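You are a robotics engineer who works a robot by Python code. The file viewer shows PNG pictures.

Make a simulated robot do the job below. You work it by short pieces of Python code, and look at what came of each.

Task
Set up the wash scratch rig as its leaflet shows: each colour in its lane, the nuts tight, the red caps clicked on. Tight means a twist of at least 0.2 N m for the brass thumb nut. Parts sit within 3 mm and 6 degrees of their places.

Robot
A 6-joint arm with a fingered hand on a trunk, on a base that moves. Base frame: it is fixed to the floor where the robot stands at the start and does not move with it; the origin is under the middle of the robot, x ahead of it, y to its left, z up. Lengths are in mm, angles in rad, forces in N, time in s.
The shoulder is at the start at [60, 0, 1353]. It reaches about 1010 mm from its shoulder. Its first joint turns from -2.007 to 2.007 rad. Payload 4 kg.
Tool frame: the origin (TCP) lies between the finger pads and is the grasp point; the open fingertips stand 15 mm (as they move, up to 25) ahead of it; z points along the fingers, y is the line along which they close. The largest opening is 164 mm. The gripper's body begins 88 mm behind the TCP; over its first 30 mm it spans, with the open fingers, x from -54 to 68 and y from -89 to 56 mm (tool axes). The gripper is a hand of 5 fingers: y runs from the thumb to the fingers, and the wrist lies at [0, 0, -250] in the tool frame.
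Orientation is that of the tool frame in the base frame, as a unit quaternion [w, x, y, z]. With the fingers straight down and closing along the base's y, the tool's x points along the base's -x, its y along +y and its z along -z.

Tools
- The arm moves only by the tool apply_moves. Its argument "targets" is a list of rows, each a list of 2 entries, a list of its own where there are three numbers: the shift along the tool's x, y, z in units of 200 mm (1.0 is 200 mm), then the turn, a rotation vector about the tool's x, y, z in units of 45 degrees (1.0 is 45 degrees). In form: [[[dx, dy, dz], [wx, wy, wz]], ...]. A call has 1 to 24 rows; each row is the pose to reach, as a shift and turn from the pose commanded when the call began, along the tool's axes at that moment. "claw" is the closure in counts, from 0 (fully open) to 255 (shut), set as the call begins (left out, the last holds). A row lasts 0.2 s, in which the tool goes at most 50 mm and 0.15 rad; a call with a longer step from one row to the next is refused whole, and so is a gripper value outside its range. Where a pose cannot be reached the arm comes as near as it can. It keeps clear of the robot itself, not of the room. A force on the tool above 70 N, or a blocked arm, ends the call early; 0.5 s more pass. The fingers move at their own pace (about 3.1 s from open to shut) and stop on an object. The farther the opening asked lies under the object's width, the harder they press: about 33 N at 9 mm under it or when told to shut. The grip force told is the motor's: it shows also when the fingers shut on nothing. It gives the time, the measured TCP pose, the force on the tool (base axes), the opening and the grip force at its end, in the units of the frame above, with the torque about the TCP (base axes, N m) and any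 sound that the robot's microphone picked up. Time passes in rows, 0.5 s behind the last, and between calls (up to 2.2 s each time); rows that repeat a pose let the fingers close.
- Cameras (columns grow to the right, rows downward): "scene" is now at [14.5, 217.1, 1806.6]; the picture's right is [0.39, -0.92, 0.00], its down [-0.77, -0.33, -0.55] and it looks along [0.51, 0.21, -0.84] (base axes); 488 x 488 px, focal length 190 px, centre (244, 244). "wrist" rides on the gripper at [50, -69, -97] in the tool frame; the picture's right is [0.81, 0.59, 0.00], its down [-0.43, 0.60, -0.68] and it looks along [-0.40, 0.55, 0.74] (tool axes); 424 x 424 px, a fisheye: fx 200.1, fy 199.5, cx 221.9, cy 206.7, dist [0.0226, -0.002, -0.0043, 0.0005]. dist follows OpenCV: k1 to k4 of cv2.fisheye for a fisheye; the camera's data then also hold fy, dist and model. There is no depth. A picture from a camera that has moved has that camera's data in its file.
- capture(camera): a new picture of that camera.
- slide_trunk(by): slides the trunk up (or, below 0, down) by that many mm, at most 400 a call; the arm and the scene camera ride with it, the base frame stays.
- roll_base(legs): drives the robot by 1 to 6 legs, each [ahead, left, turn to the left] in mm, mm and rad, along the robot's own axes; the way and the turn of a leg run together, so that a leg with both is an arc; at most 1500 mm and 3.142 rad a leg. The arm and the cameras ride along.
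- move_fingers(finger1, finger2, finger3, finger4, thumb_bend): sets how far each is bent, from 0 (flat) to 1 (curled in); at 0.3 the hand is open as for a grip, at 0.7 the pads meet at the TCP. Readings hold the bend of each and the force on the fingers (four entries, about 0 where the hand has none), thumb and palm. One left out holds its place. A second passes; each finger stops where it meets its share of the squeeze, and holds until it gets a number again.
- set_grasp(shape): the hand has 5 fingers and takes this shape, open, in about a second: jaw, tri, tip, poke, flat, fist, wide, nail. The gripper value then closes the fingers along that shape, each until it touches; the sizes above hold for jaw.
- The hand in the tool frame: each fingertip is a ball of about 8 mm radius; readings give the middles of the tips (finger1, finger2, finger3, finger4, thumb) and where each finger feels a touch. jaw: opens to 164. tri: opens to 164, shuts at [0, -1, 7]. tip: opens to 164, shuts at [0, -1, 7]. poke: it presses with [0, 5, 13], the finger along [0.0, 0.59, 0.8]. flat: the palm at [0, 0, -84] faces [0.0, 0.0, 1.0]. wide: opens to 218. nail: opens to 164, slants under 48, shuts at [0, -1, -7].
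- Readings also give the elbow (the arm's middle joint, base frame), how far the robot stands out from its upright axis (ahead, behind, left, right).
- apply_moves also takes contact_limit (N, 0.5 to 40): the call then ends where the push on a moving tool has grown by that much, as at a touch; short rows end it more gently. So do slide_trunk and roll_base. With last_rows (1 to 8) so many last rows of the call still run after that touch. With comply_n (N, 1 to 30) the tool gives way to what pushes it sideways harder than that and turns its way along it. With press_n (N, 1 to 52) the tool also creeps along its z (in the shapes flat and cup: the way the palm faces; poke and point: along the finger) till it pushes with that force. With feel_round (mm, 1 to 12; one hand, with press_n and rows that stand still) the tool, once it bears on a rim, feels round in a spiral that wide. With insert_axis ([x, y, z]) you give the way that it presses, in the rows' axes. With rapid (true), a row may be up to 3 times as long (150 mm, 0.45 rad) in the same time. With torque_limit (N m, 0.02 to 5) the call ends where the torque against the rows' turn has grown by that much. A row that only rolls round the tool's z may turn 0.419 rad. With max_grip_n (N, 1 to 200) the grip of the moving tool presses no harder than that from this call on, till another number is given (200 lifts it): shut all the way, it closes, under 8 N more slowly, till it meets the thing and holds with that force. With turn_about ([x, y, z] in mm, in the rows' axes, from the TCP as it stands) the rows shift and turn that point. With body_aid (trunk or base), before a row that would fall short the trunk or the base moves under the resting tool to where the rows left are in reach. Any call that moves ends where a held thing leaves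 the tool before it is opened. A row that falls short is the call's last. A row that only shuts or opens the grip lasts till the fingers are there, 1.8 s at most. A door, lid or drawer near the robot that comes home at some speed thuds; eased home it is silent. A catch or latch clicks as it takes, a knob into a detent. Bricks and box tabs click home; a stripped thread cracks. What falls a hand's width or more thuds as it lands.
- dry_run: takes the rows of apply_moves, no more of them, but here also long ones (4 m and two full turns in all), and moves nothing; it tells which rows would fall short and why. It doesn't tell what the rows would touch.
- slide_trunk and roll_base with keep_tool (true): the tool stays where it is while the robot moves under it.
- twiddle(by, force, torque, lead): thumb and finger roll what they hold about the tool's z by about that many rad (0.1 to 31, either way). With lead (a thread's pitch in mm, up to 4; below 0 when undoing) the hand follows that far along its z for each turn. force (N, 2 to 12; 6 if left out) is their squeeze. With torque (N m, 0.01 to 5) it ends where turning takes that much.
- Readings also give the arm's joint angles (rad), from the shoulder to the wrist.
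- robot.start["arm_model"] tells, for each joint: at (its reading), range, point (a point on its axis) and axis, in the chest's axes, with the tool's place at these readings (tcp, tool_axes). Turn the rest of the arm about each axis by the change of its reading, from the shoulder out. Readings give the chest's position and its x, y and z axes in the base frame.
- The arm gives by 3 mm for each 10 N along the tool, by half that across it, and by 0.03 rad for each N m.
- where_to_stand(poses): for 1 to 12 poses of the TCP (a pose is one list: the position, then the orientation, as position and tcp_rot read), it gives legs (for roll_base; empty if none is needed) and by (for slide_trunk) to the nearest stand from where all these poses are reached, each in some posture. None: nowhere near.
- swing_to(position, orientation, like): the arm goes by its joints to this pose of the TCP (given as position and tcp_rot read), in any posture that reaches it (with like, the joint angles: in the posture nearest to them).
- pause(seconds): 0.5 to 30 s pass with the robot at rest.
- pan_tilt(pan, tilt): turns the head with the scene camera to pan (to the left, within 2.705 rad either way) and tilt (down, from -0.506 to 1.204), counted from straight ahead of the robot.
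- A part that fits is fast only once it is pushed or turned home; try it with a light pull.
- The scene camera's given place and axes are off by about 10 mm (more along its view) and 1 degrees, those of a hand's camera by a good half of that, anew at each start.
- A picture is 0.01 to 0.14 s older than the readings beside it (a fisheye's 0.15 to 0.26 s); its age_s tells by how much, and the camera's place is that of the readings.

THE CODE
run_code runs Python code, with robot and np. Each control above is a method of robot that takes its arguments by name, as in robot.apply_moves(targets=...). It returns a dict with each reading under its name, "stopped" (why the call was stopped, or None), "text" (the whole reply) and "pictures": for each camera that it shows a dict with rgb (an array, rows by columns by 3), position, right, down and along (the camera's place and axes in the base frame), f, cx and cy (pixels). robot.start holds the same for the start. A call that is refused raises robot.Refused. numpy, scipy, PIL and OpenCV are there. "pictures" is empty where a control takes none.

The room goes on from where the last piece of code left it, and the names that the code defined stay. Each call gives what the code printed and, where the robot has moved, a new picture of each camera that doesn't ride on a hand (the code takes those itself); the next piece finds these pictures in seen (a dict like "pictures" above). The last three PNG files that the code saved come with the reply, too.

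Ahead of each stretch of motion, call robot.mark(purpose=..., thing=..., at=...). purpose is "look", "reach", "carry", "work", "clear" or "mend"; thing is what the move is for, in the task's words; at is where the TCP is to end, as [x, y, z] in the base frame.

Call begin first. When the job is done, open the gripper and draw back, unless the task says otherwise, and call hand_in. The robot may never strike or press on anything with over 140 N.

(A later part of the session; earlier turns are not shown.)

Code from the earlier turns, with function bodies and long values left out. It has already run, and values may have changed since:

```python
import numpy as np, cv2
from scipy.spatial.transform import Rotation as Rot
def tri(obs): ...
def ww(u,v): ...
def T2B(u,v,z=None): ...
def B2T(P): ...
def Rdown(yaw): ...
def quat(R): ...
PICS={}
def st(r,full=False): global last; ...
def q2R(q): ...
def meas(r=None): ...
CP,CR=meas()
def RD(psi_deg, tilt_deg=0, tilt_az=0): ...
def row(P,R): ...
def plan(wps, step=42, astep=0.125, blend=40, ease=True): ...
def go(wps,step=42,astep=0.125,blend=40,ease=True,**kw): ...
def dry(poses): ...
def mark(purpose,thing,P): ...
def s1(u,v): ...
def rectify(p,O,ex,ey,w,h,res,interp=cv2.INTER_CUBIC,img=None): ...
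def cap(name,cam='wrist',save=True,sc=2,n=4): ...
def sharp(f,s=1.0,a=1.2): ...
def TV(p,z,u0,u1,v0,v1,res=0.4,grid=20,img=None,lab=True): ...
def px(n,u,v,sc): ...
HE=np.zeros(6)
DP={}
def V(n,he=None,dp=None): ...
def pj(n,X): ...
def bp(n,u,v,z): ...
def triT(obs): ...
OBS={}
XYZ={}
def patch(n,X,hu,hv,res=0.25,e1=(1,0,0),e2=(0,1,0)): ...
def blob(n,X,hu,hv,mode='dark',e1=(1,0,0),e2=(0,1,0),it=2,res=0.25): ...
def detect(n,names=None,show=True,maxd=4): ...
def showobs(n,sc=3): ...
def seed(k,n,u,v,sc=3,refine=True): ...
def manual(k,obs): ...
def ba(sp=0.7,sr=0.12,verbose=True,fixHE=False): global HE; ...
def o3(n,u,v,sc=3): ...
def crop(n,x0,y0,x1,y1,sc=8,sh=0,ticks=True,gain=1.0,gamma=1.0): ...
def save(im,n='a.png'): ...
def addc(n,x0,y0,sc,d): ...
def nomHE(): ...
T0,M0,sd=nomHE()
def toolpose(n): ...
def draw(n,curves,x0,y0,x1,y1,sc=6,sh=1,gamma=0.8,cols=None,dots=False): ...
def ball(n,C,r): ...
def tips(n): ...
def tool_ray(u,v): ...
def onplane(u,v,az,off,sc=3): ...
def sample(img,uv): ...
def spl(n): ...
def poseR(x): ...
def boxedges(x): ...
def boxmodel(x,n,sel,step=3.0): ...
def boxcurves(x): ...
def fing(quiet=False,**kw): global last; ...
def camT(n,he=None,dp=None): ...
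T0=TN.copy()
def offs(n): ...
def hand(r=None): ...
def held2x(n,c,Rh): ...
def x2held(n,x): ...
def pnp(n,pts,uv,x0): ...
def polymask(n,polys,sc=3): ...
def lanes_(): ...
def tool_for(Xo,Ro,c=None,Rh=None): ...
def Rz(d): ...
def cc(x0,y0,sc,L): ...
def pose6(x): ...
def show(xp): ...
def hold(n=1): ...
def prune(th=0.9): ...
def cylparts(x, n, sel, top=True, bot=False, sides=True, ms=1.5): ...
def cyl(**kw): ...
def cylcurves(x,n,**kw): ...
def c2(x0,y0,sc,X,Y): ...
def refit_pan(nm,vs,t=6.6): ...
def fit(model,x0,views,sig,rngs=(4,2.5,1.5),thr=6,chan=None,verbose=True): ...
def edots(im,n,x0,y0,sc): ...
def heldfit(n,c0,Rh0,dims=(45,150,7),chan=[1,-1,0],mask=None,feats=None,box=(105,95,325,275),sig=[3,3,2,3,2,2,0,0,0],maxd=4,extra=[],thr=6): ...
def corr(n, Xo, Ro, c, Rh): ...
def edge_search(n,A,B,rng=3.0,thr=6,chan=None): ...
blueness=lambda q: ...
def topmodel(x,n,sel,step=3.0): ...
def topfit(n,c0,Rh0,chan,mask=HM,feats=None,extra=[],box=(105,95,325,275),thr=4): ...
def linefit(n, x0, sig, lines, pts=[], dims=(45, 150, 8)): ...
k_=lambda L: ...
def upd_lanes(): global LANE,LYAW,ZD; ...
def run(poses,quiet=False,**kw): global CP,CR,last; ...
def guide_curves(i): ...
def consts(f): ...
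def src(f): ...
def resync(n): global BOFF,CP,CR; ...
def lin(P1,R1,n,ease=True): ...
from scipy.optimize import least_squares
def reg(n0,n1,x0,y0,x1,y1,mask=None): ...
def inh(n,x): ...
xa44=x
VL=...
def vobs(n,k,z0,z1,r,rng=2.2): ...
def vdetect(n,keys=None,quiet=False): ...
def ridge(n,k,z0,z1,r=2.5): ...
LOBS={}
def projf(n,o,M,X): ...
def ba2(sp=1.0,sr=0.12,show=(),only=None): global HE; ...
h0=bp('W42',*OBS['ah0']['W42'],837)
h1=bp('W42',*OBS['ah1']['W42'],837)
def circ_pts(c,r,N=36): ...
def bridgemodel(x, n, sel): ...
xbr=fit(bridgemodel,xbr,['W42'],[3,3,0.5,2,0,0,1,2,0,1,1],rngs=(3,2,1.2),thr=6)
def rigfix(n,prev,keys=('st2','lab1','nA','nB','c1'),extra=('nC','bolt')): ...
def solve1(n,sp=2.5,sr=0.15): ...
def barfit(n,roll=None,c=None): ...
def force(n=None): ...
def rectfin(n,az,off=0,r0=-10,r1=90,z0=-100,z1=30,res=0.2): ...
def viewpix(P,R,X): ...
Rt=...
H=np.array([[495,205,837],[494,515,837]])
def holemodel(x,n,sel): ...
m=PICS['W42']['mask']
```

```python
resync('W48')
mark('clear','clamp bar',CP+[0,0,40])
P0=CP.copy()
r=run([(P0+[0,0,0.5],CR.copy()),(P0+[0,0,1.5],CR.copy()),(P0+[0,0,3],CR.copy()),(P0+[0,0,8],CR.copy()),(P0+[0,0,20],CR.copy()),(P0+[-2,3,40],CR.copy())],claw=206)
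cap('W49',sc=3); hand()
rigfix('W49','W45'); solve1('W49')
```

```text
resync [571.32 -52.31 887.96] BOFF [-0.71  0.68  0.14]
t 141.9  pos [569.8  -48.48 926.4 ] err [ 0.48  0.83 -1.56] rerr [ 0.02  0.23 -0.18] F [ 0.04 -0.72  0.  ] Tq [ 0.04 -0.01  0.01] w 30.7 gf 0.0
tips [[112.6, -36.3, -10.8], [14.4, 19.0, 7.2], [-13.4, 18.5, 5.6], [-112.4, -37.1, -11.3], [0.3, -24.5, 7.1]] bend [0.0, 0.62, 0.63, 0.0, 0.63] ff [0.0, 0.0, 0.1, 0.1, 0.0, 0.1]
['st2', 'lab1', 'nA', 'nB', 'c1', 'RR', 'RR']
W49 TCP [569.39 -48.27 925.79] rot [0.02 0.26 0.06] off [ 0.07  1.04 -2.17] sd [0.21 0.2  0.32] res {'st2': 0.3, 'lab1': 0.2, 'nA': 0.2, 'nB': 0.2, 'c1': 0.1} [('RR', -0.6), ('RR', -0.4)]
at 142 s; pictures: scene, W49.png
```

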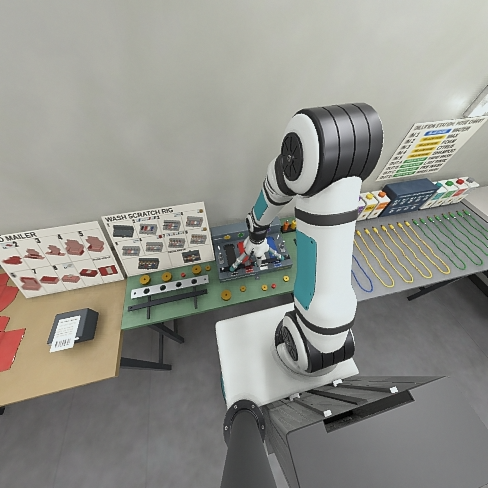

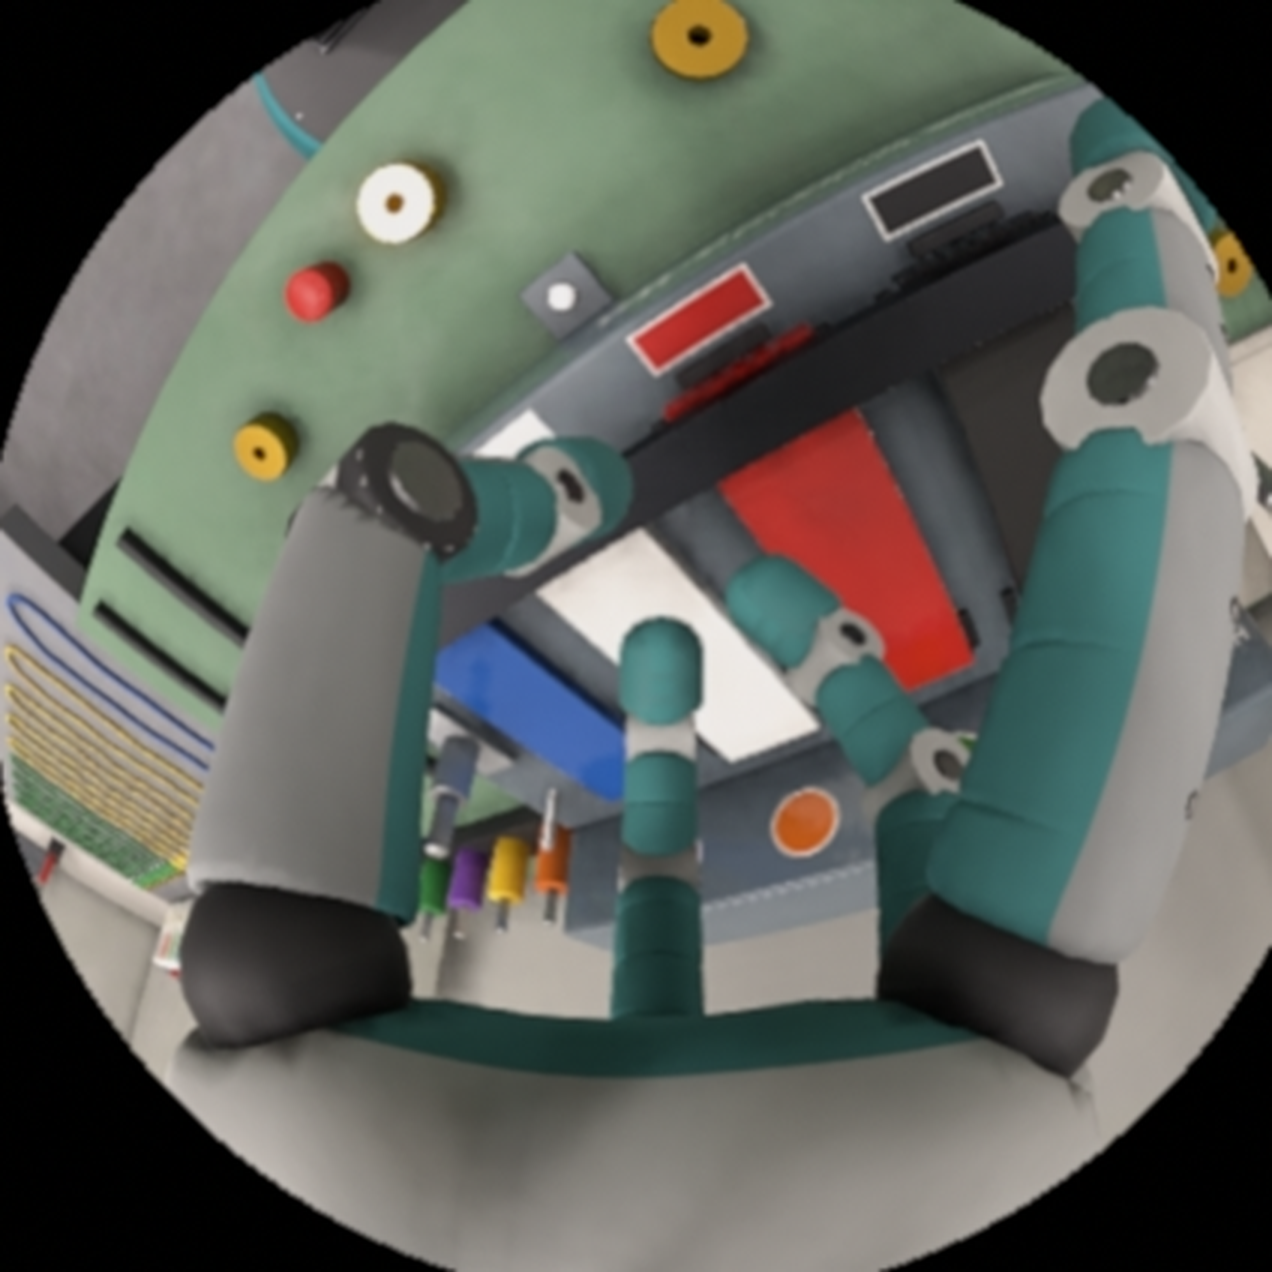

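```python
PICS['W49']['mask']=PICS['W43']['mask']
x=fit(boxmodel,np.r_[568.3,-53,881,0.46,0,0,19.6,340,7.85],['W49'],[2,0,2,0.3,0,1,0.2,0,0],rngs=(2,1.2),thr=4)
resync('W49')
Rt=RD(0.4,10,0)
mark('reach','clamp bar',[495,360,839])
r=go([((535,80,942),RD(0.4,3,0)),((445,342,926),Rt)],step=42,blend=60)
cap('W50',sc=3); print(detect('W50',maxd=5))
```

```text
x [567.98 -53.   879.6    0.52   0.     0.46  19.48 340.     7.85] sd [0.46 0.   0.97 0.17 0.   0.34 0.14 0.   0.  ] [('W49', 124, 0.2)]
resync [569.39 -48.27 925.79] BOFF [ 0.41 -0.21  0.61]
t 144.9  pos [443.64 342.35 926.7 ] err [-1.36  0.35  0.7 ] rerr [-0.08  0.03 -0.11] F [0.61 1.03 0.6 ] Tq [ 0.01  0.01 -0.01] w 30.7 gf 0.1
['st0', 'st1', 'st2', 'st3', 'nD', 'w2', 'c2', 'bh0', 'bh1', 'bh3']
at 145 s; pictures: scene, W50.png
```

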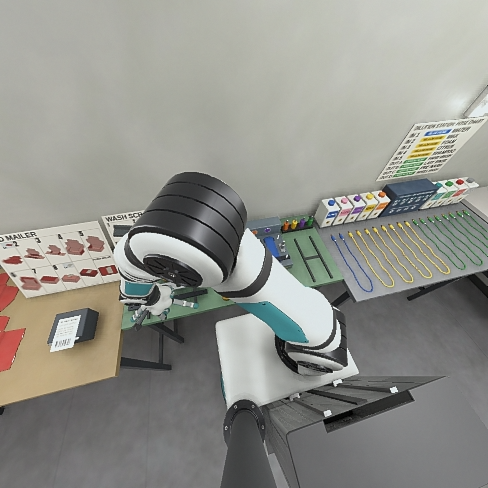

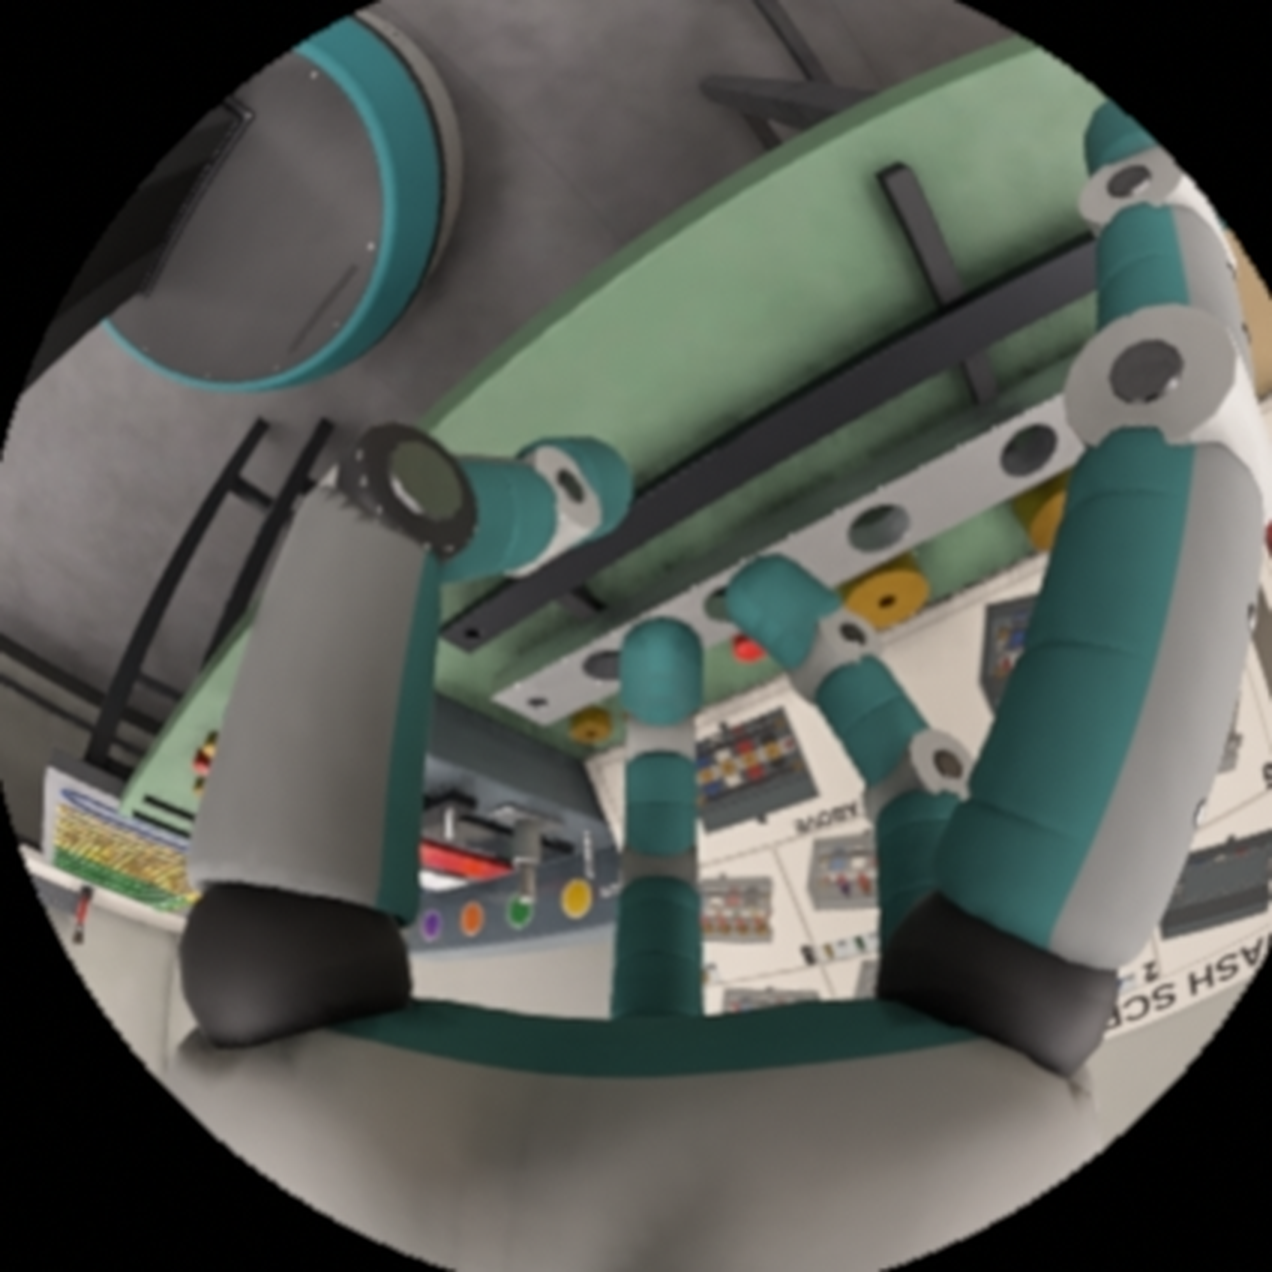

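```python
for k in ['bh1','bh3','c2']: OBS[k].pop('W50',None)
def solveE(n,AB,rngs=(3,1.5,1.2),sp=2.5,sr=0.15,thr=6,chan=None,pts=True,we=0.5):
    ks=[k for k in OBS if n in OBS[k] and k in XYZ and len(OBS[k])>=3] if pts else []; lo=[(q[1],)+LOBS[q][:3] for q in LOBS if q[0]==n]
    X=np.array([XYZ[k] for k in ks]).reshape(-1,3); ob=np.array([OBS[k][n] for k in ks]).reshape(-1,2)
    S=np.array([1,1,1,.01,.01,.01]); DP.setdefault(n,np.zeros(6))
    A=np.vstack([a for a,b in AB]);B=np.vstack([b for a,b in AB])
    for rng in rngs:
        e,nn,ok=edge_search(n,A,B,rng,thr,chan); e,nn,Ao=e[ok],nn[ok],A[ok]
        def res(d,parts=False):
            o,M=camT(n,HE,d*S); r=[((projf(n,o,M,X)-ob)/.25).ravel()]
            if lo: r.append(((projf(n,o,M,np.array([[*VL[q[0]],q[3]] for q in lo]))-np.array([q[1] for q in lo]))*np.array([q[2] for q in lo])).sum(1)/.3)
            re_=((projf(n,o,M,Ao)-e)*nn).sum(1)
            if parts: return np.concatenate(r)*.25,re_
            rr=np.concatenate(r); rr=np.sign(rr)*np.sqrt(8*(np.sqrt(1+rr**2/4)-1))
            sc=max(.25,rng/4); re_=np.sign(re_)*np.sqrt(np.log1p((re_/sc)**2))*sc/we
            return np.r_[rr,re_,d[:3]/sp,d[3:]*.01/np.radians(sr)]
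        s=least_squares(res,DP[n]/S); DP[n]=s.x*S
    sd=np.sqrt(np.diag(np.linalg.inv(s.jac.T@s.jac))); rr,re_=res(s.x,True); m=2*len(ks); P,R=toolpose(n); solveE.e=e
    print(n,'TCP',P,'rot',np.degrees(Rot.from_matrix(R@PICS[n]['cr'].T).as_rotvec()),'off',P-PICS[n]['cp'],'sd',sd[:3],'edges',len(re_),np.median(np.abs(re_)).round(2),{k:round(float(np.linalg.norm(q)),1) for k,q in zip(ks,rr[:m].reshape(-1,2))})
def ab(model,x,n): return model(x,n,model(x,n,None))
HM207=PICS['W43']['mask']; PICS['W50']['mask']=HM207
solveE('W50',[ab(bridgemodel,xbr,'W50')])
xr=fit(boxmodel,np.r_[495,360,837,0,0,0,19.6,340,7.85],['W50'],[3,3,0,2,0,0,0.2,0,0],rngs=(4,2,1.2),thr=4)
im=draw('W50',boxcurves(xr),130,60,380,260,sc=5,gamma=0.6); edots(im,'W50',130,60,5); save(im,'a.png')
Rr=boxedges(xr)[1]; hr=xr[:3]+Rr@[0,-155,0]
m=PICS['W50']['mask']; PICS['W50']['mask']=None
hx=fit(holemodel,np.r_[hr,3.3],['W50'],[2,2,0,.3],rngs=(2,1.5,1.),thr=4); print(hr); PICS['W50']['mask']=m
```

```text
W50 TCP [444.89 342.05 928.37] rot [-0.1   0.03 -0.11] off [-0.11  0.05  2.37] sd [0.26 0.23 0.3 ] edges 249 0.07 {'st0': 0.2, 'st1': 0.9, 'st2': 0.1, 'st3': 0.3, 'nD': 0.2, 'w2': 0.2, 'bh0': 0.1}
x [494.47 360.37 837.     1.15   0.     0.    19.14 340.     7.85] sd [0.07 0.6  0.   0.04 0.   0.   0.11 0.   0.  ] [('W50', 204, 0.08)]
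x [497.32 204.49 837.     3.15] sd [0.35 0.37 0.   0.19] [('W50', 20, 0.06)]
[497.59 205.41 837.  ]
at 145 s; pictures: a.png
```

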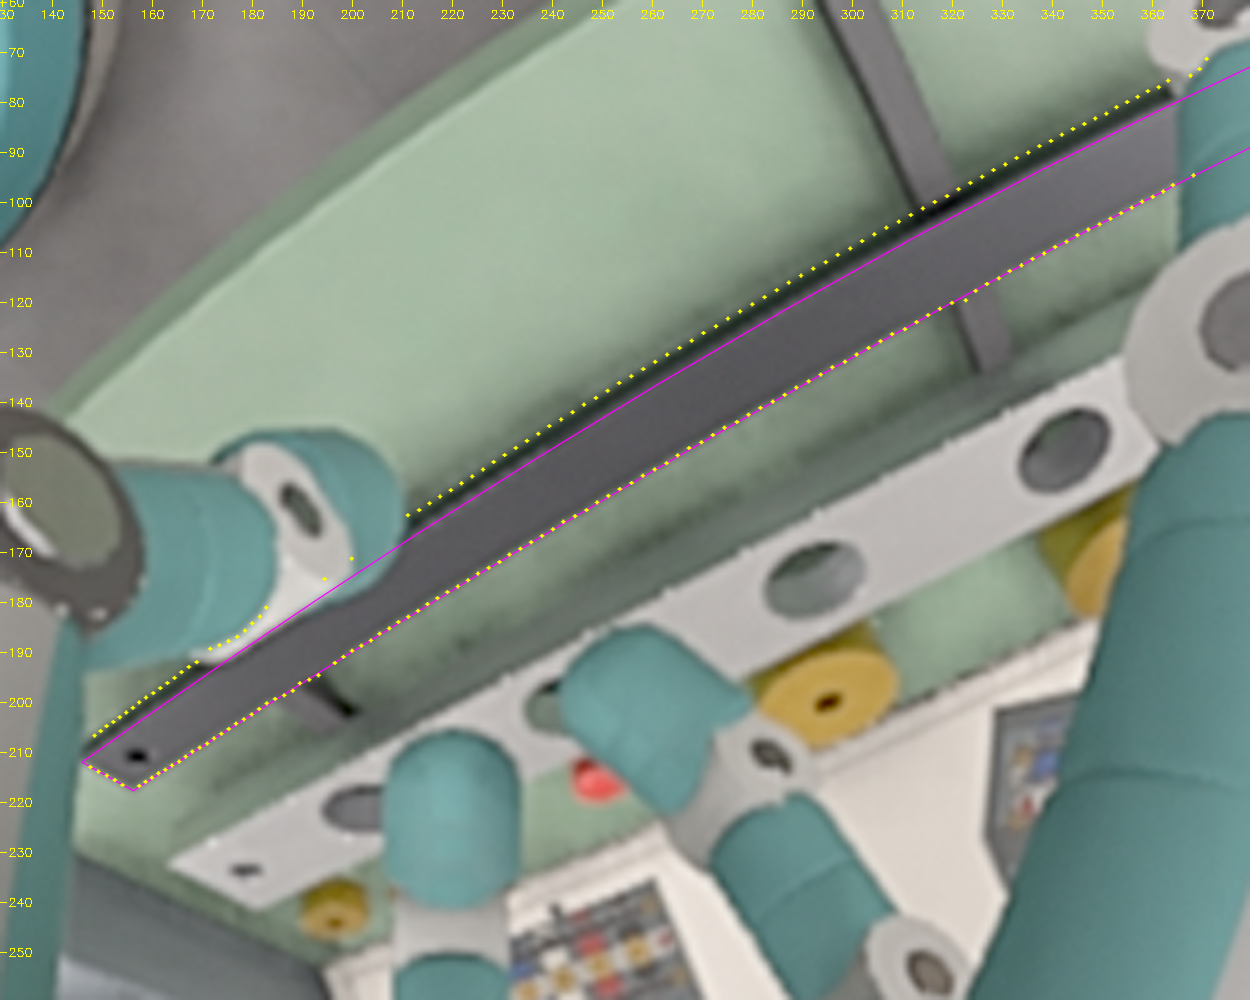

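```python
xr[1]=359.6
resync('W50')
Rg=RD(1.15,10,1.15); Cb=np.array([494.5,359.6,833.0])
Pg=Cb-Rg@np.array([0,-2.5,5.75])+[-1.3,0,0]
Ph=Pg+[-1.5,0,20]
r=go([(Ph+[-8,-2,20],Rg),(Ph,Rg)],step=22,blend=15,claw=211)
cap('W51',sc=3); PICS['W51']['mask']=HM207; DP['W51']=np.zeros(6); print(detect('W51',names=['nD','w1','w2','bh0','st0','st1','st2','st3'],maxd=5))
solveE('W51',[ab(bridgemodel,xbr,'W51'),ab(boxmodel,xr,'W51')]); hand()
```

```text
resync [444.89 342.05 928.37] BOFF [-1.26  0.3  -1.67]
t 146.4  pos [493.02 360.17 859.6 ] err [-0.15  0.54  0.5 ] rerr [-0.06 -0.27  0.07] F [ 0.2   0.34 -0.6 ] Tq [-0.02 -0.03 -0.04] w 28.4 gf 0.0
['st0']
W51 TCP [492.07 359.18 861.29] rot [ 0.01 -0.28  0.15] off [-1.09 -0.45  2.19] sd [0.12 0.17 0.18] edges 327 0.09 {'st0': 0.3}
tips [[112.6, -36.3, -10.8], [13.7, 17.9, 7.3], [-12.7, 18.2, 6.4], [-112.4, -37.1, -11.3], [0.2, -22.1, 7.5]] bend [0.0, 0.63, 0.63, 0.0, 0.63] ff [0.0, 0.0, 0.0, 0.0, 0.1, 0.1]
at 146 s; pictures: scene, W51.png
```

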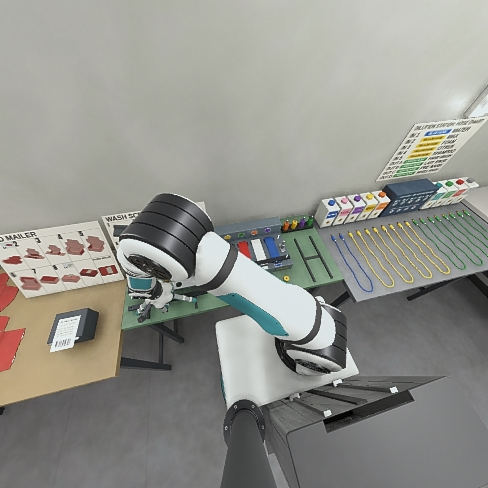

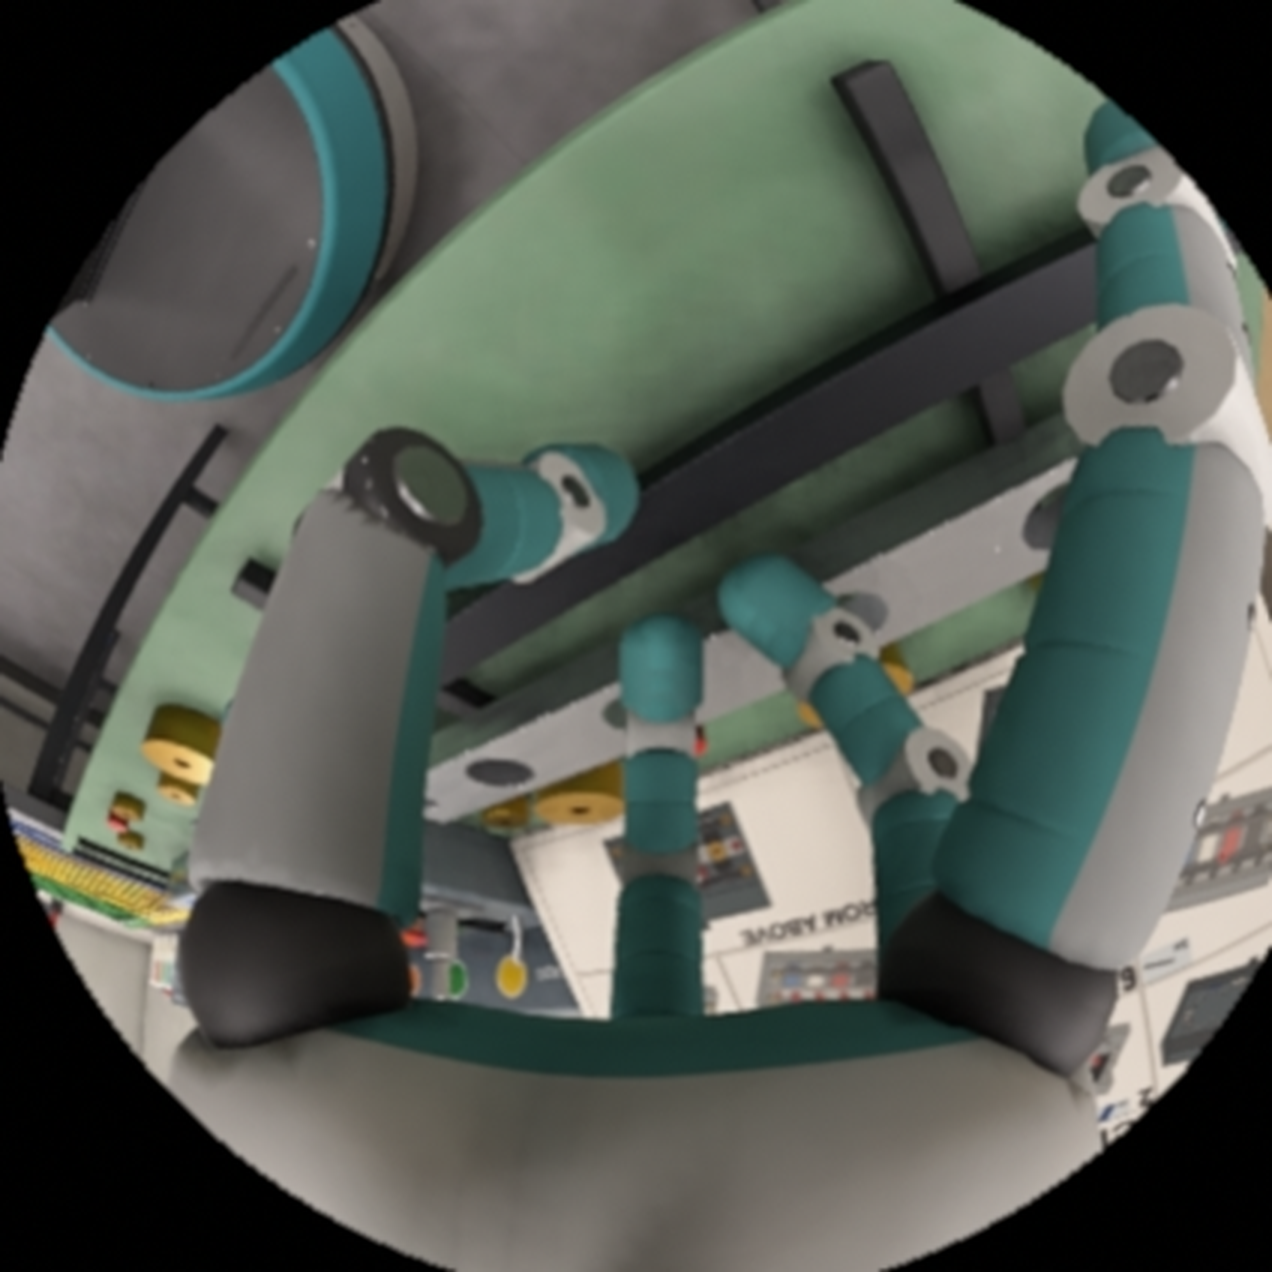

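```python
resync('W51')
r=run(lin(Pg,Rg,5))
cap('W52',sc=3); PICS['W52']['mask']=HM207; DP['W52']=DP['W51'].copy()
solveE('W52',[ab(bridgemodel,xbr,'W52'),ab(boxmodel,xr,'W52')]); hand(); print(Pg)
```

```text
resync [492.07 359.18 861.29] BOFF [ 0.95  0.99 -1.69]
t 147.6  pos [494.13 360.67 838.4 ] err [-0.53  1.04 -0.7 ] rerr [0.15 0.25 0.19] F [-0.69 -0.18  3.9 ] Tq [-0.01  0.1   0.02] w 28.8 gf 0.0
   ['touch: [-, -, -, -, [0.0, -23.2, 14.6]]']
W52 TCP [494.73 360.68 839.69] rot [-0.05  0.15  0.21] off [0.07 1.05 0.59] sd [0.16 0.19 0.18] edges 287 0.16 {}
tips [[112.6, -36.3, -10.8], [13.7, 17.9, 7.3], [-12.7, 18.2, 6.4], [-112.4, -37.1, -11.3], [-0.1, -20.9, 5.7]] bend [0.0, 0.63, 0.63, 0.0, 0.63] ff [0.0, 0.1, 0.0, 0.1, 4.1, 0.1]
[494.66 359.63 839.1 ]
at 148 s; pictures: scene, W52.png
```

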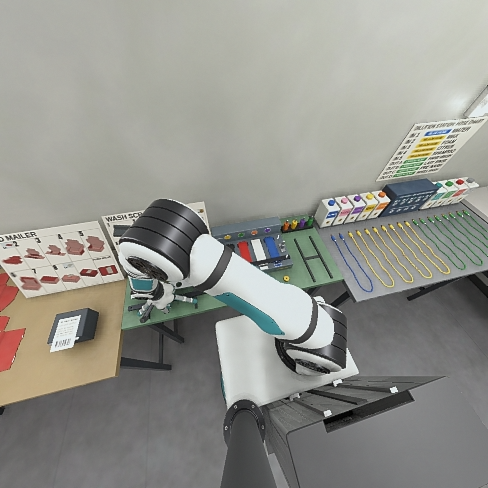

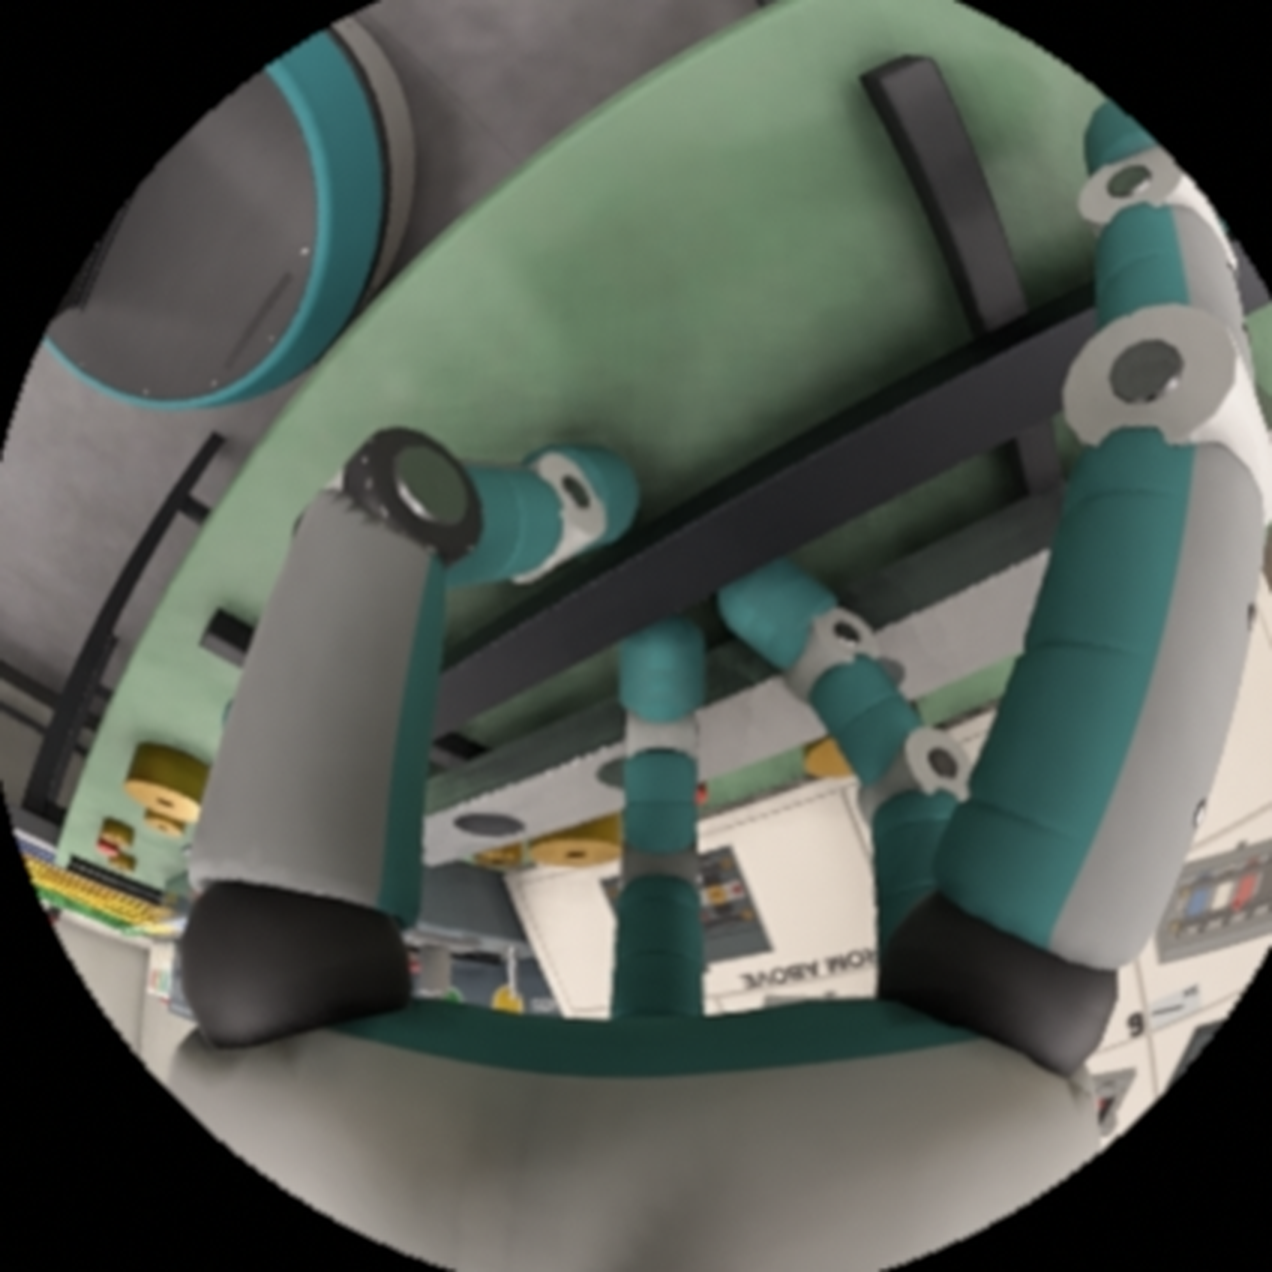

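```python
P1=CP+[0,0,0.8]
r=run([(P1,CR.copy())]*4,claw=255,max_grip_n=20)
cap('W53',sc=3); PICS['W53']['mask']=PICS['W44']['mask']; DP['W53']=DP['W52'].copy()
solveE('W53',[ab(bridgemodel,xbr,'W53')]); hand()
x=fit(boxmodel,xr,['W53'],[3,0,0.5,2,5,1,0.2,0,0],rngs=(4,2,1.2),thr=4); print(inh('W53',x))
im=draw('W53',boxcurves(x),130,60,424,300,sc=4,gamma=0.6); edots(im,'W53',130,60,4); save(im,'a.png')
```

```text
t 149.5  pos [493.77 361.23 837.8 ] err [-0.9  1.6 -2.1] rerr [-0.11  0.49  0.07] F [0.06 2.06 0.6 ] Tq [0.03 0.03 0.02] w 19.5 gf 19.7
   ['mean force: [-0.77, 0.5, 1.34]', 'touch: [[90.3, -32.1, 2.2], [6.9, 8.5, 4.7], [-7.3, 8.0, 5.5], -, [-0.4, -12.1, 5.4]]']
W53 TCP [495.12 360.76 838.86] rot [-0.24  0.3   0.2 ] off [ 0.46  1.13 -1.03] sd [0.24 0.21 0.19] edges 172 0.16 {}
tips [[97.1, -31.2, 0.8], [6.8, 13.2, 5.7], [-7.9, 13.1, 5.3], [-98.9, -31.9, 0.5], [0.0, -16.8, 5.8]] bend [0.2, 0.67, 0.67, 0.19, 0.65] ff [2.2, 10.2, 9.9, 0.0, 19.9, 0.0]
x [494.5  359.6  837.14   1.44  -5.81   0.51  19.22 340.     7.85] sd [0.4  0.   0.48 0.29 2.15 0.34 0.19 0.   0.  ] [('W53', 115, 0.15)]
(array([-1.14, -0.93,  1.59]), array([-0.01, -0.76]))
at 150 s; pictures: scene, W53.png, a.png
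```

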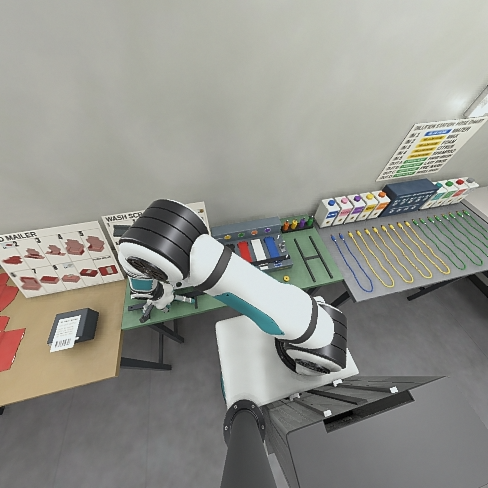

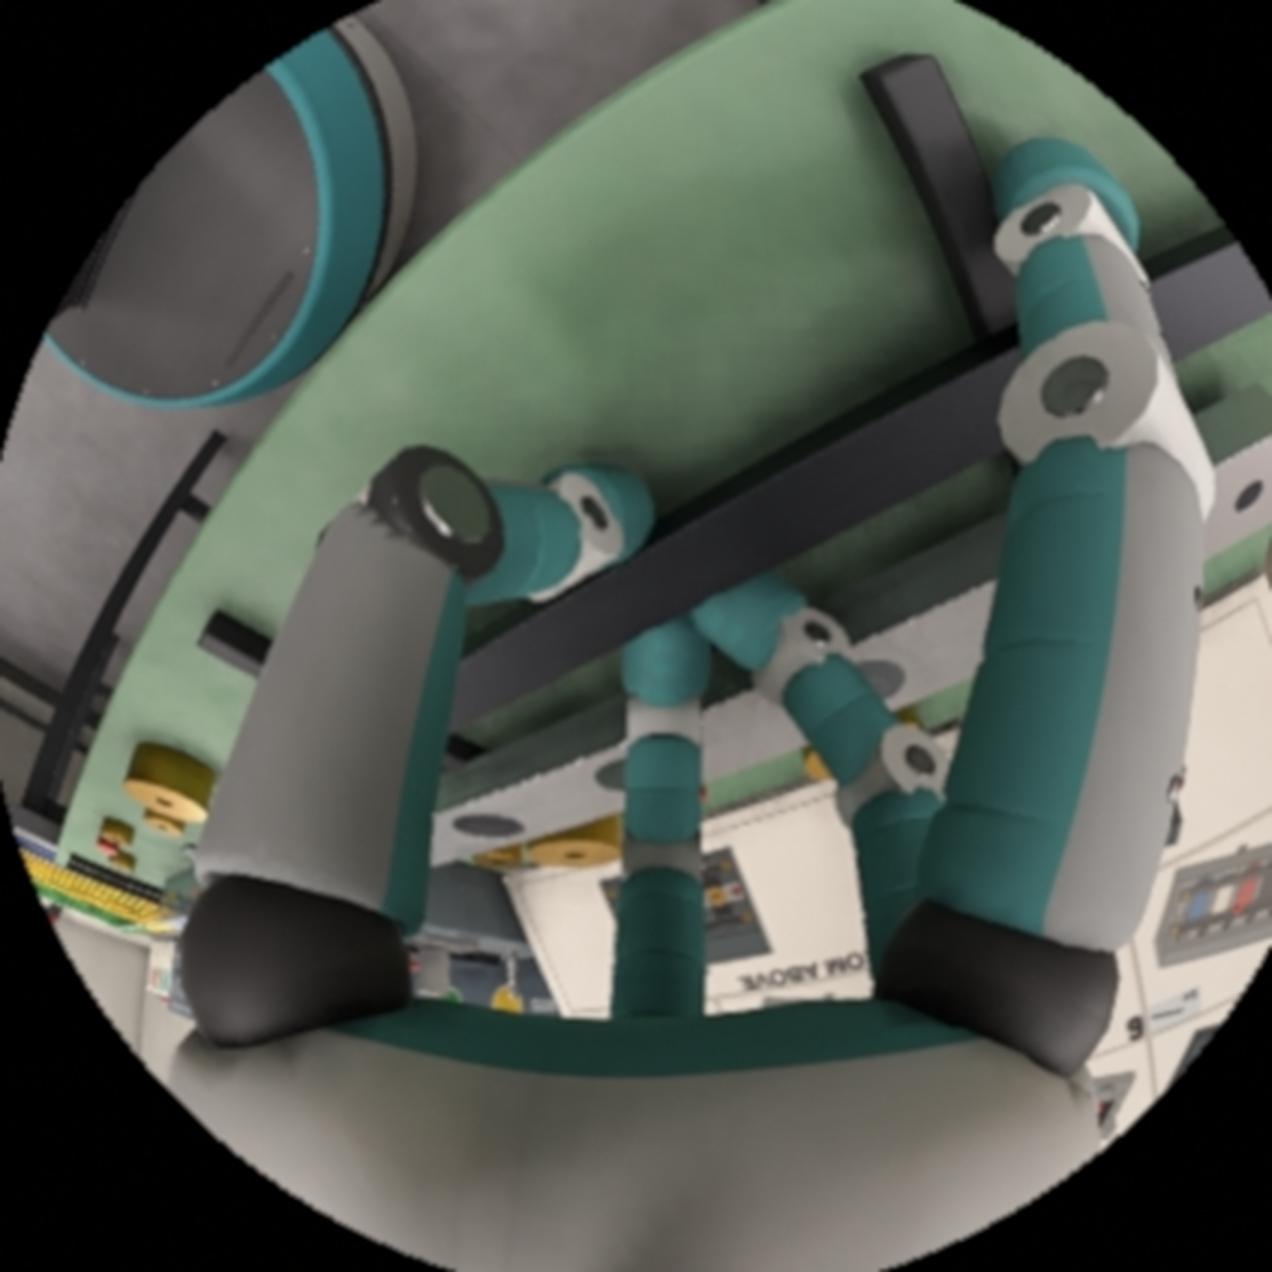

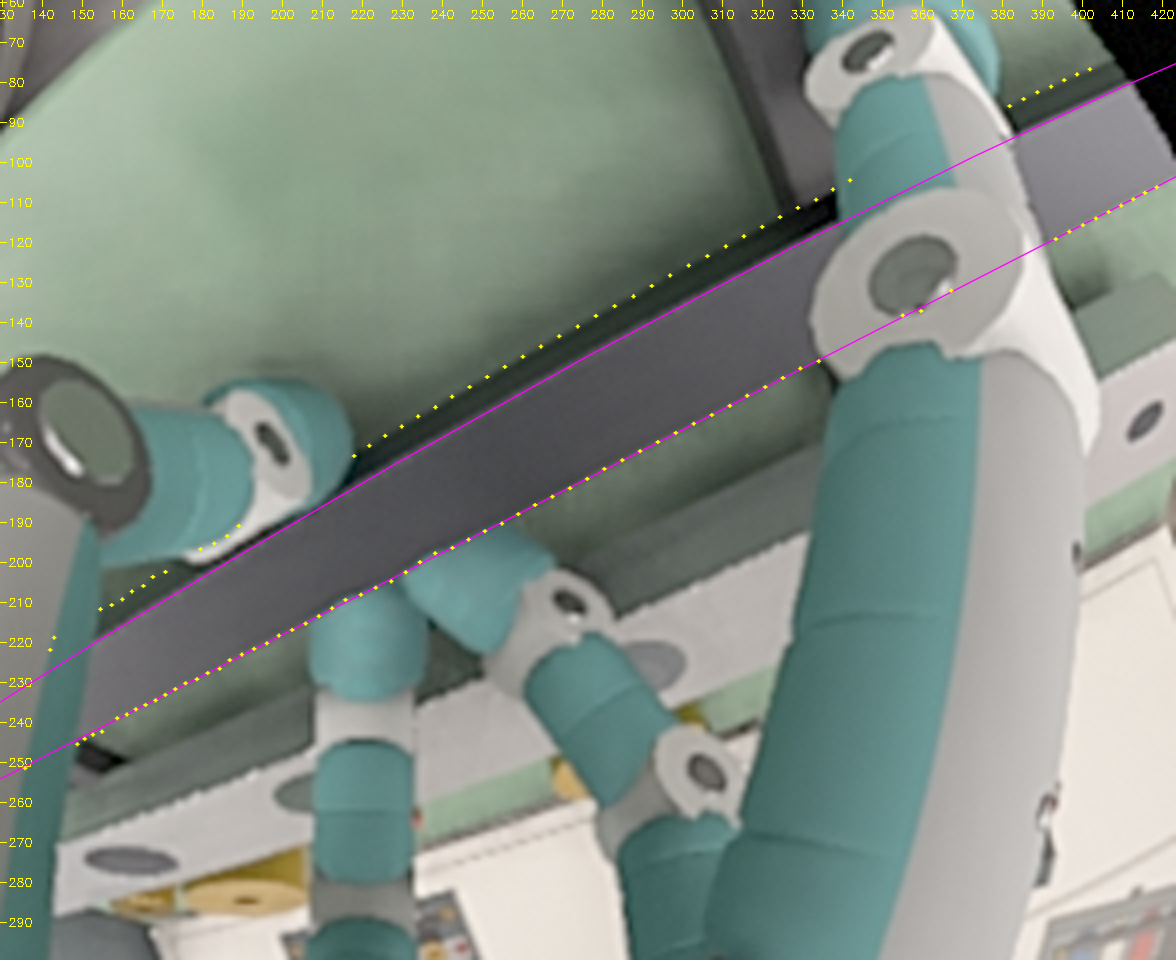

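```python
print([XYZ['st%d'%i] for i in range(4)])
def allmodel(x,n,sel):
    if sel is None:
        s=np.vstack([boxmodel(x,n,None),topmodel(x,n,None)]); return np.unique(s,axis=0)
    return boxmodel(x,n,sel)
x=fit(allmodel,np.r_[494.5,359.6,837.1,1.4,-5,0.3,19.6,340,7.85],['W53'],[3,0,0.5,2,8,1,0.2,0,0],rngs=(2,1.2),thr=4); print(inh('W53',x),boxedges(x)[0][:4])
x44=fit(allmodel,xa44,['W44'],[3,0,0.5,2,8,1,0.2,0,0],rngs=(2,1.2),thr=4)
resync('W53')
RC=(VL['RL']+VL['RR'])/2; print(RC)
Rp=RD(0.46,14,0.46)
Ph=np.r_[RC,895.4+12]-Rp@np.array([-1.1,-2,9.6]); print(Ph)
ps=plan([(CP+[-3,0,50],None),((505,320,950),RD(0.8,11,0.8)),((655,-20,955),Rp),(Ph+[-3,0,30],Rp),(Ph,Rp)],step=34,blend=30)
print(len(ps)); dry(ps)
```

```text
[array([730.56,  53.13, 899.43]), array([730.87, -16.91, 899.52]), array([731.24, -86.95, 899.49]), array([ 731.77, -156.66,  899.29])]
x [494.68 359.6  836.68   1.02  -7.57   0.07  19.39 340.     7.85] sd [0.4  0.   0.42 0.24 0.59 0.31 0.15 0.   0.  ] [('W53', 166, 0.18)]
(array([-1.14, -0.84,  2.08]), array([ 0.37, -0.24])) [[501.24 529.74 838.15]
 [482.02 529.4  835.6 ]
 [488.12 189.46 835.21]
 [507.34 189.8  837.77]]
x [449.83 322.7  836.66   0.18  -3.32   0.45  19.63 340.     7.91] sd [0.29 0.   0.44 0.19 0.59 0.34 0.14 0.   0.  ] [('W44', 168, 0.18)]
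resync [495.12 360.76 838.86] BOFF [-1.36  0.47 -1.06]
[692.53 -51.97]
[692.14 -50.87 917.2 ]
19
every row is in reach
fingertips at the last pose, as now bent (base frame): [[546.0, 374.0, 905.0], [629.0, 320.0, 911.0], [638.0, 307.0, 911.0], [645.0, 206.0, 905.0], [608.0, 299.0, 903.0]]
at 150 s; pictures: scene
```

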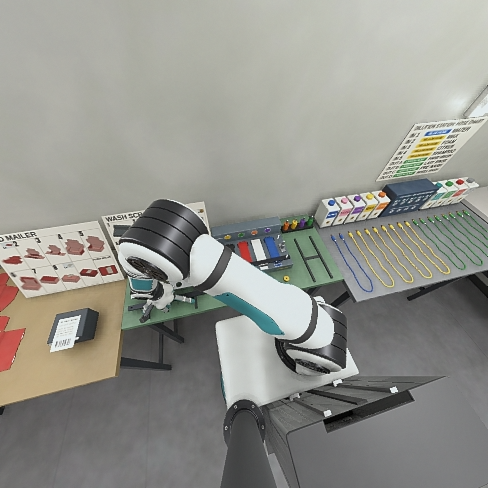

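```python
mark('carry','clamp bar',Ph+[0,0,-20])
r=run(ps)
cap('W54',sc=3); hand(); DP['W54']=np.zeros(6); print(detect('W54',names=['st0','st1','st2','st3','lab1','lab3','nA','nB','c1'],maxd=6))
```

```text
t 153.8  pos [689.89 -55.14 912.5 ] err [-2.26 -4.27 -4.7 ] rerr [ 0.33 -0.08 -0.25] F [ 0.7  0.4 -1.2] Tq [-0.01 -0.02  0.02] w 19.3 gf 19.8
   ['touch: [-, [9.1, 7.2, 5.2], [-9.2, 7.7, 6.1], -, [0.3, -12.6, 5.5]]']
tips [[88.8, -28.3, 5.6], [9.3, 11.6, 6.0], [-9.1, 11.9, 5.7], [-88.8, -29.0, 5.8], [-0.2, -18.4, 6.2]] bend [0.27, 0.67, 0.67, 0.27, 0.65] ff [0.1, 11.1, 10.7, 0.0, 22.1, 0.1]
['st1', 'st2', 'st3']
at 154 s; pictures: scene, W54.png
```

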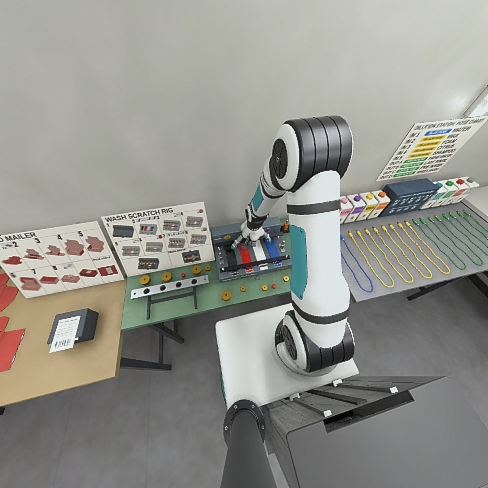

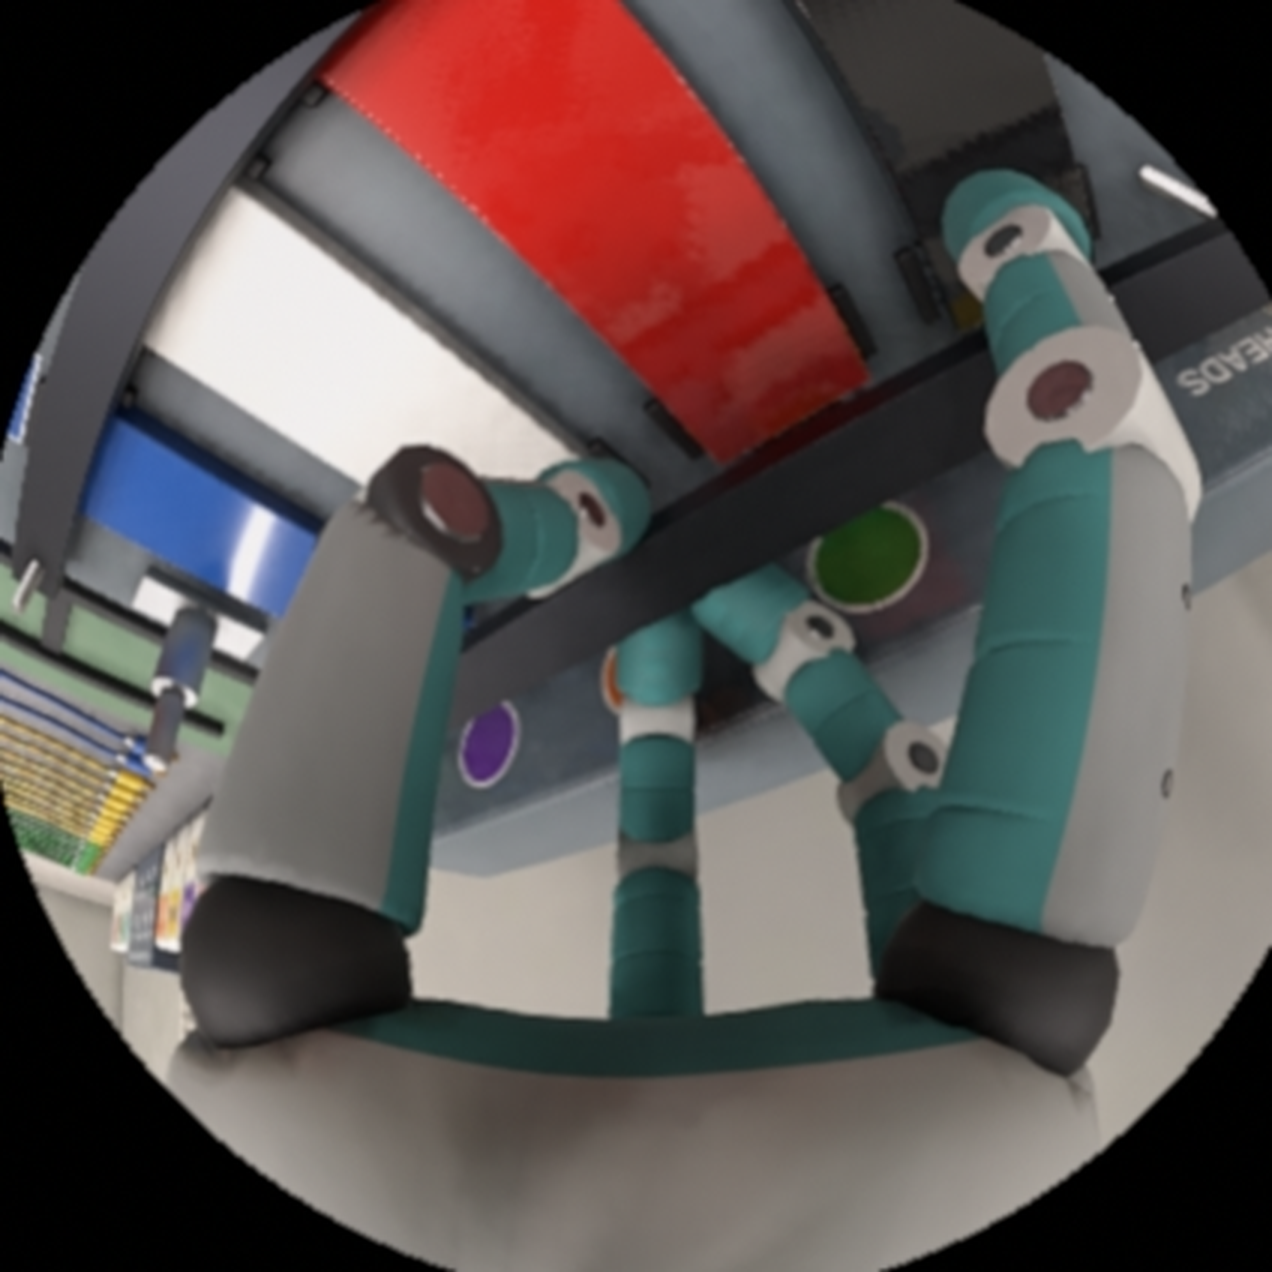

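```python
OBS['st2'].pop('W54',None)
solve1('W54',sp=3)
for k,segs in (('RL',[(869,878),(880,888)]),('FR',[(885,893)])):
    for j,(z0,z1) in enumerate(segs):
        b=ridge('W54',k,z0,z1); print(k,b)
        if b is not None: LOBS[('W54',k,j)]=b
solve1('W54',sp=3)
PICS['W54']['mask']=polymask('W54',[[(180,880),(340,500),(420,430),(560,450),(660,470),(665,540),(600,590),(475,615),(440,930),(400,1050),(180,1050)],[(930,160),(1100,160),(1130,310),(1210,490),(1190,720),(1140,950),(890,930),(975,480),(970,330)],[(605,625),(700,590),(770,555),(870,640),(960,750),(950,930),(850,930),(830,790),(770,700),(712,680),(712,1000),(605,1000)]])
xF=np.r_[(VL['FL']+VL['FR'])/2,881,0.46,0,0,19.7,340,7.9]
xPR=np.r_[VL['PR'],901,8,30]
cv=boxcurves(xF)+cylcurves(xPR,'W54')+[np.array([[*VL[k],865],[*VL[k],895.4]]) for k in VL]
for i in range(4): cv+=guide_curves(i)
save(draw('W54',cv,0,0,424,300,sc=3,gamma=0.6),'a.png')
```

```text
W54 TCP [692.19 -55.79 912.39] rot [ 0.23 -0.13 -0.18] off [ 0.05 -4.92 -4.81] sd [0.45 0.22 0.35] res {'st1': 0.0, 'st3': 0.1} []
RL None
RL None
FR None
W54 TCP [692.19 -55.79 912.39] rot [ 0.23 -0.13 -0.18] off [ 0.05 -4.92 -4.81] sd [0.45 0.22 0.35] res {'st1': 0.0, 'st3': 0.1} []
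at 154 s; pictures: a.png
```

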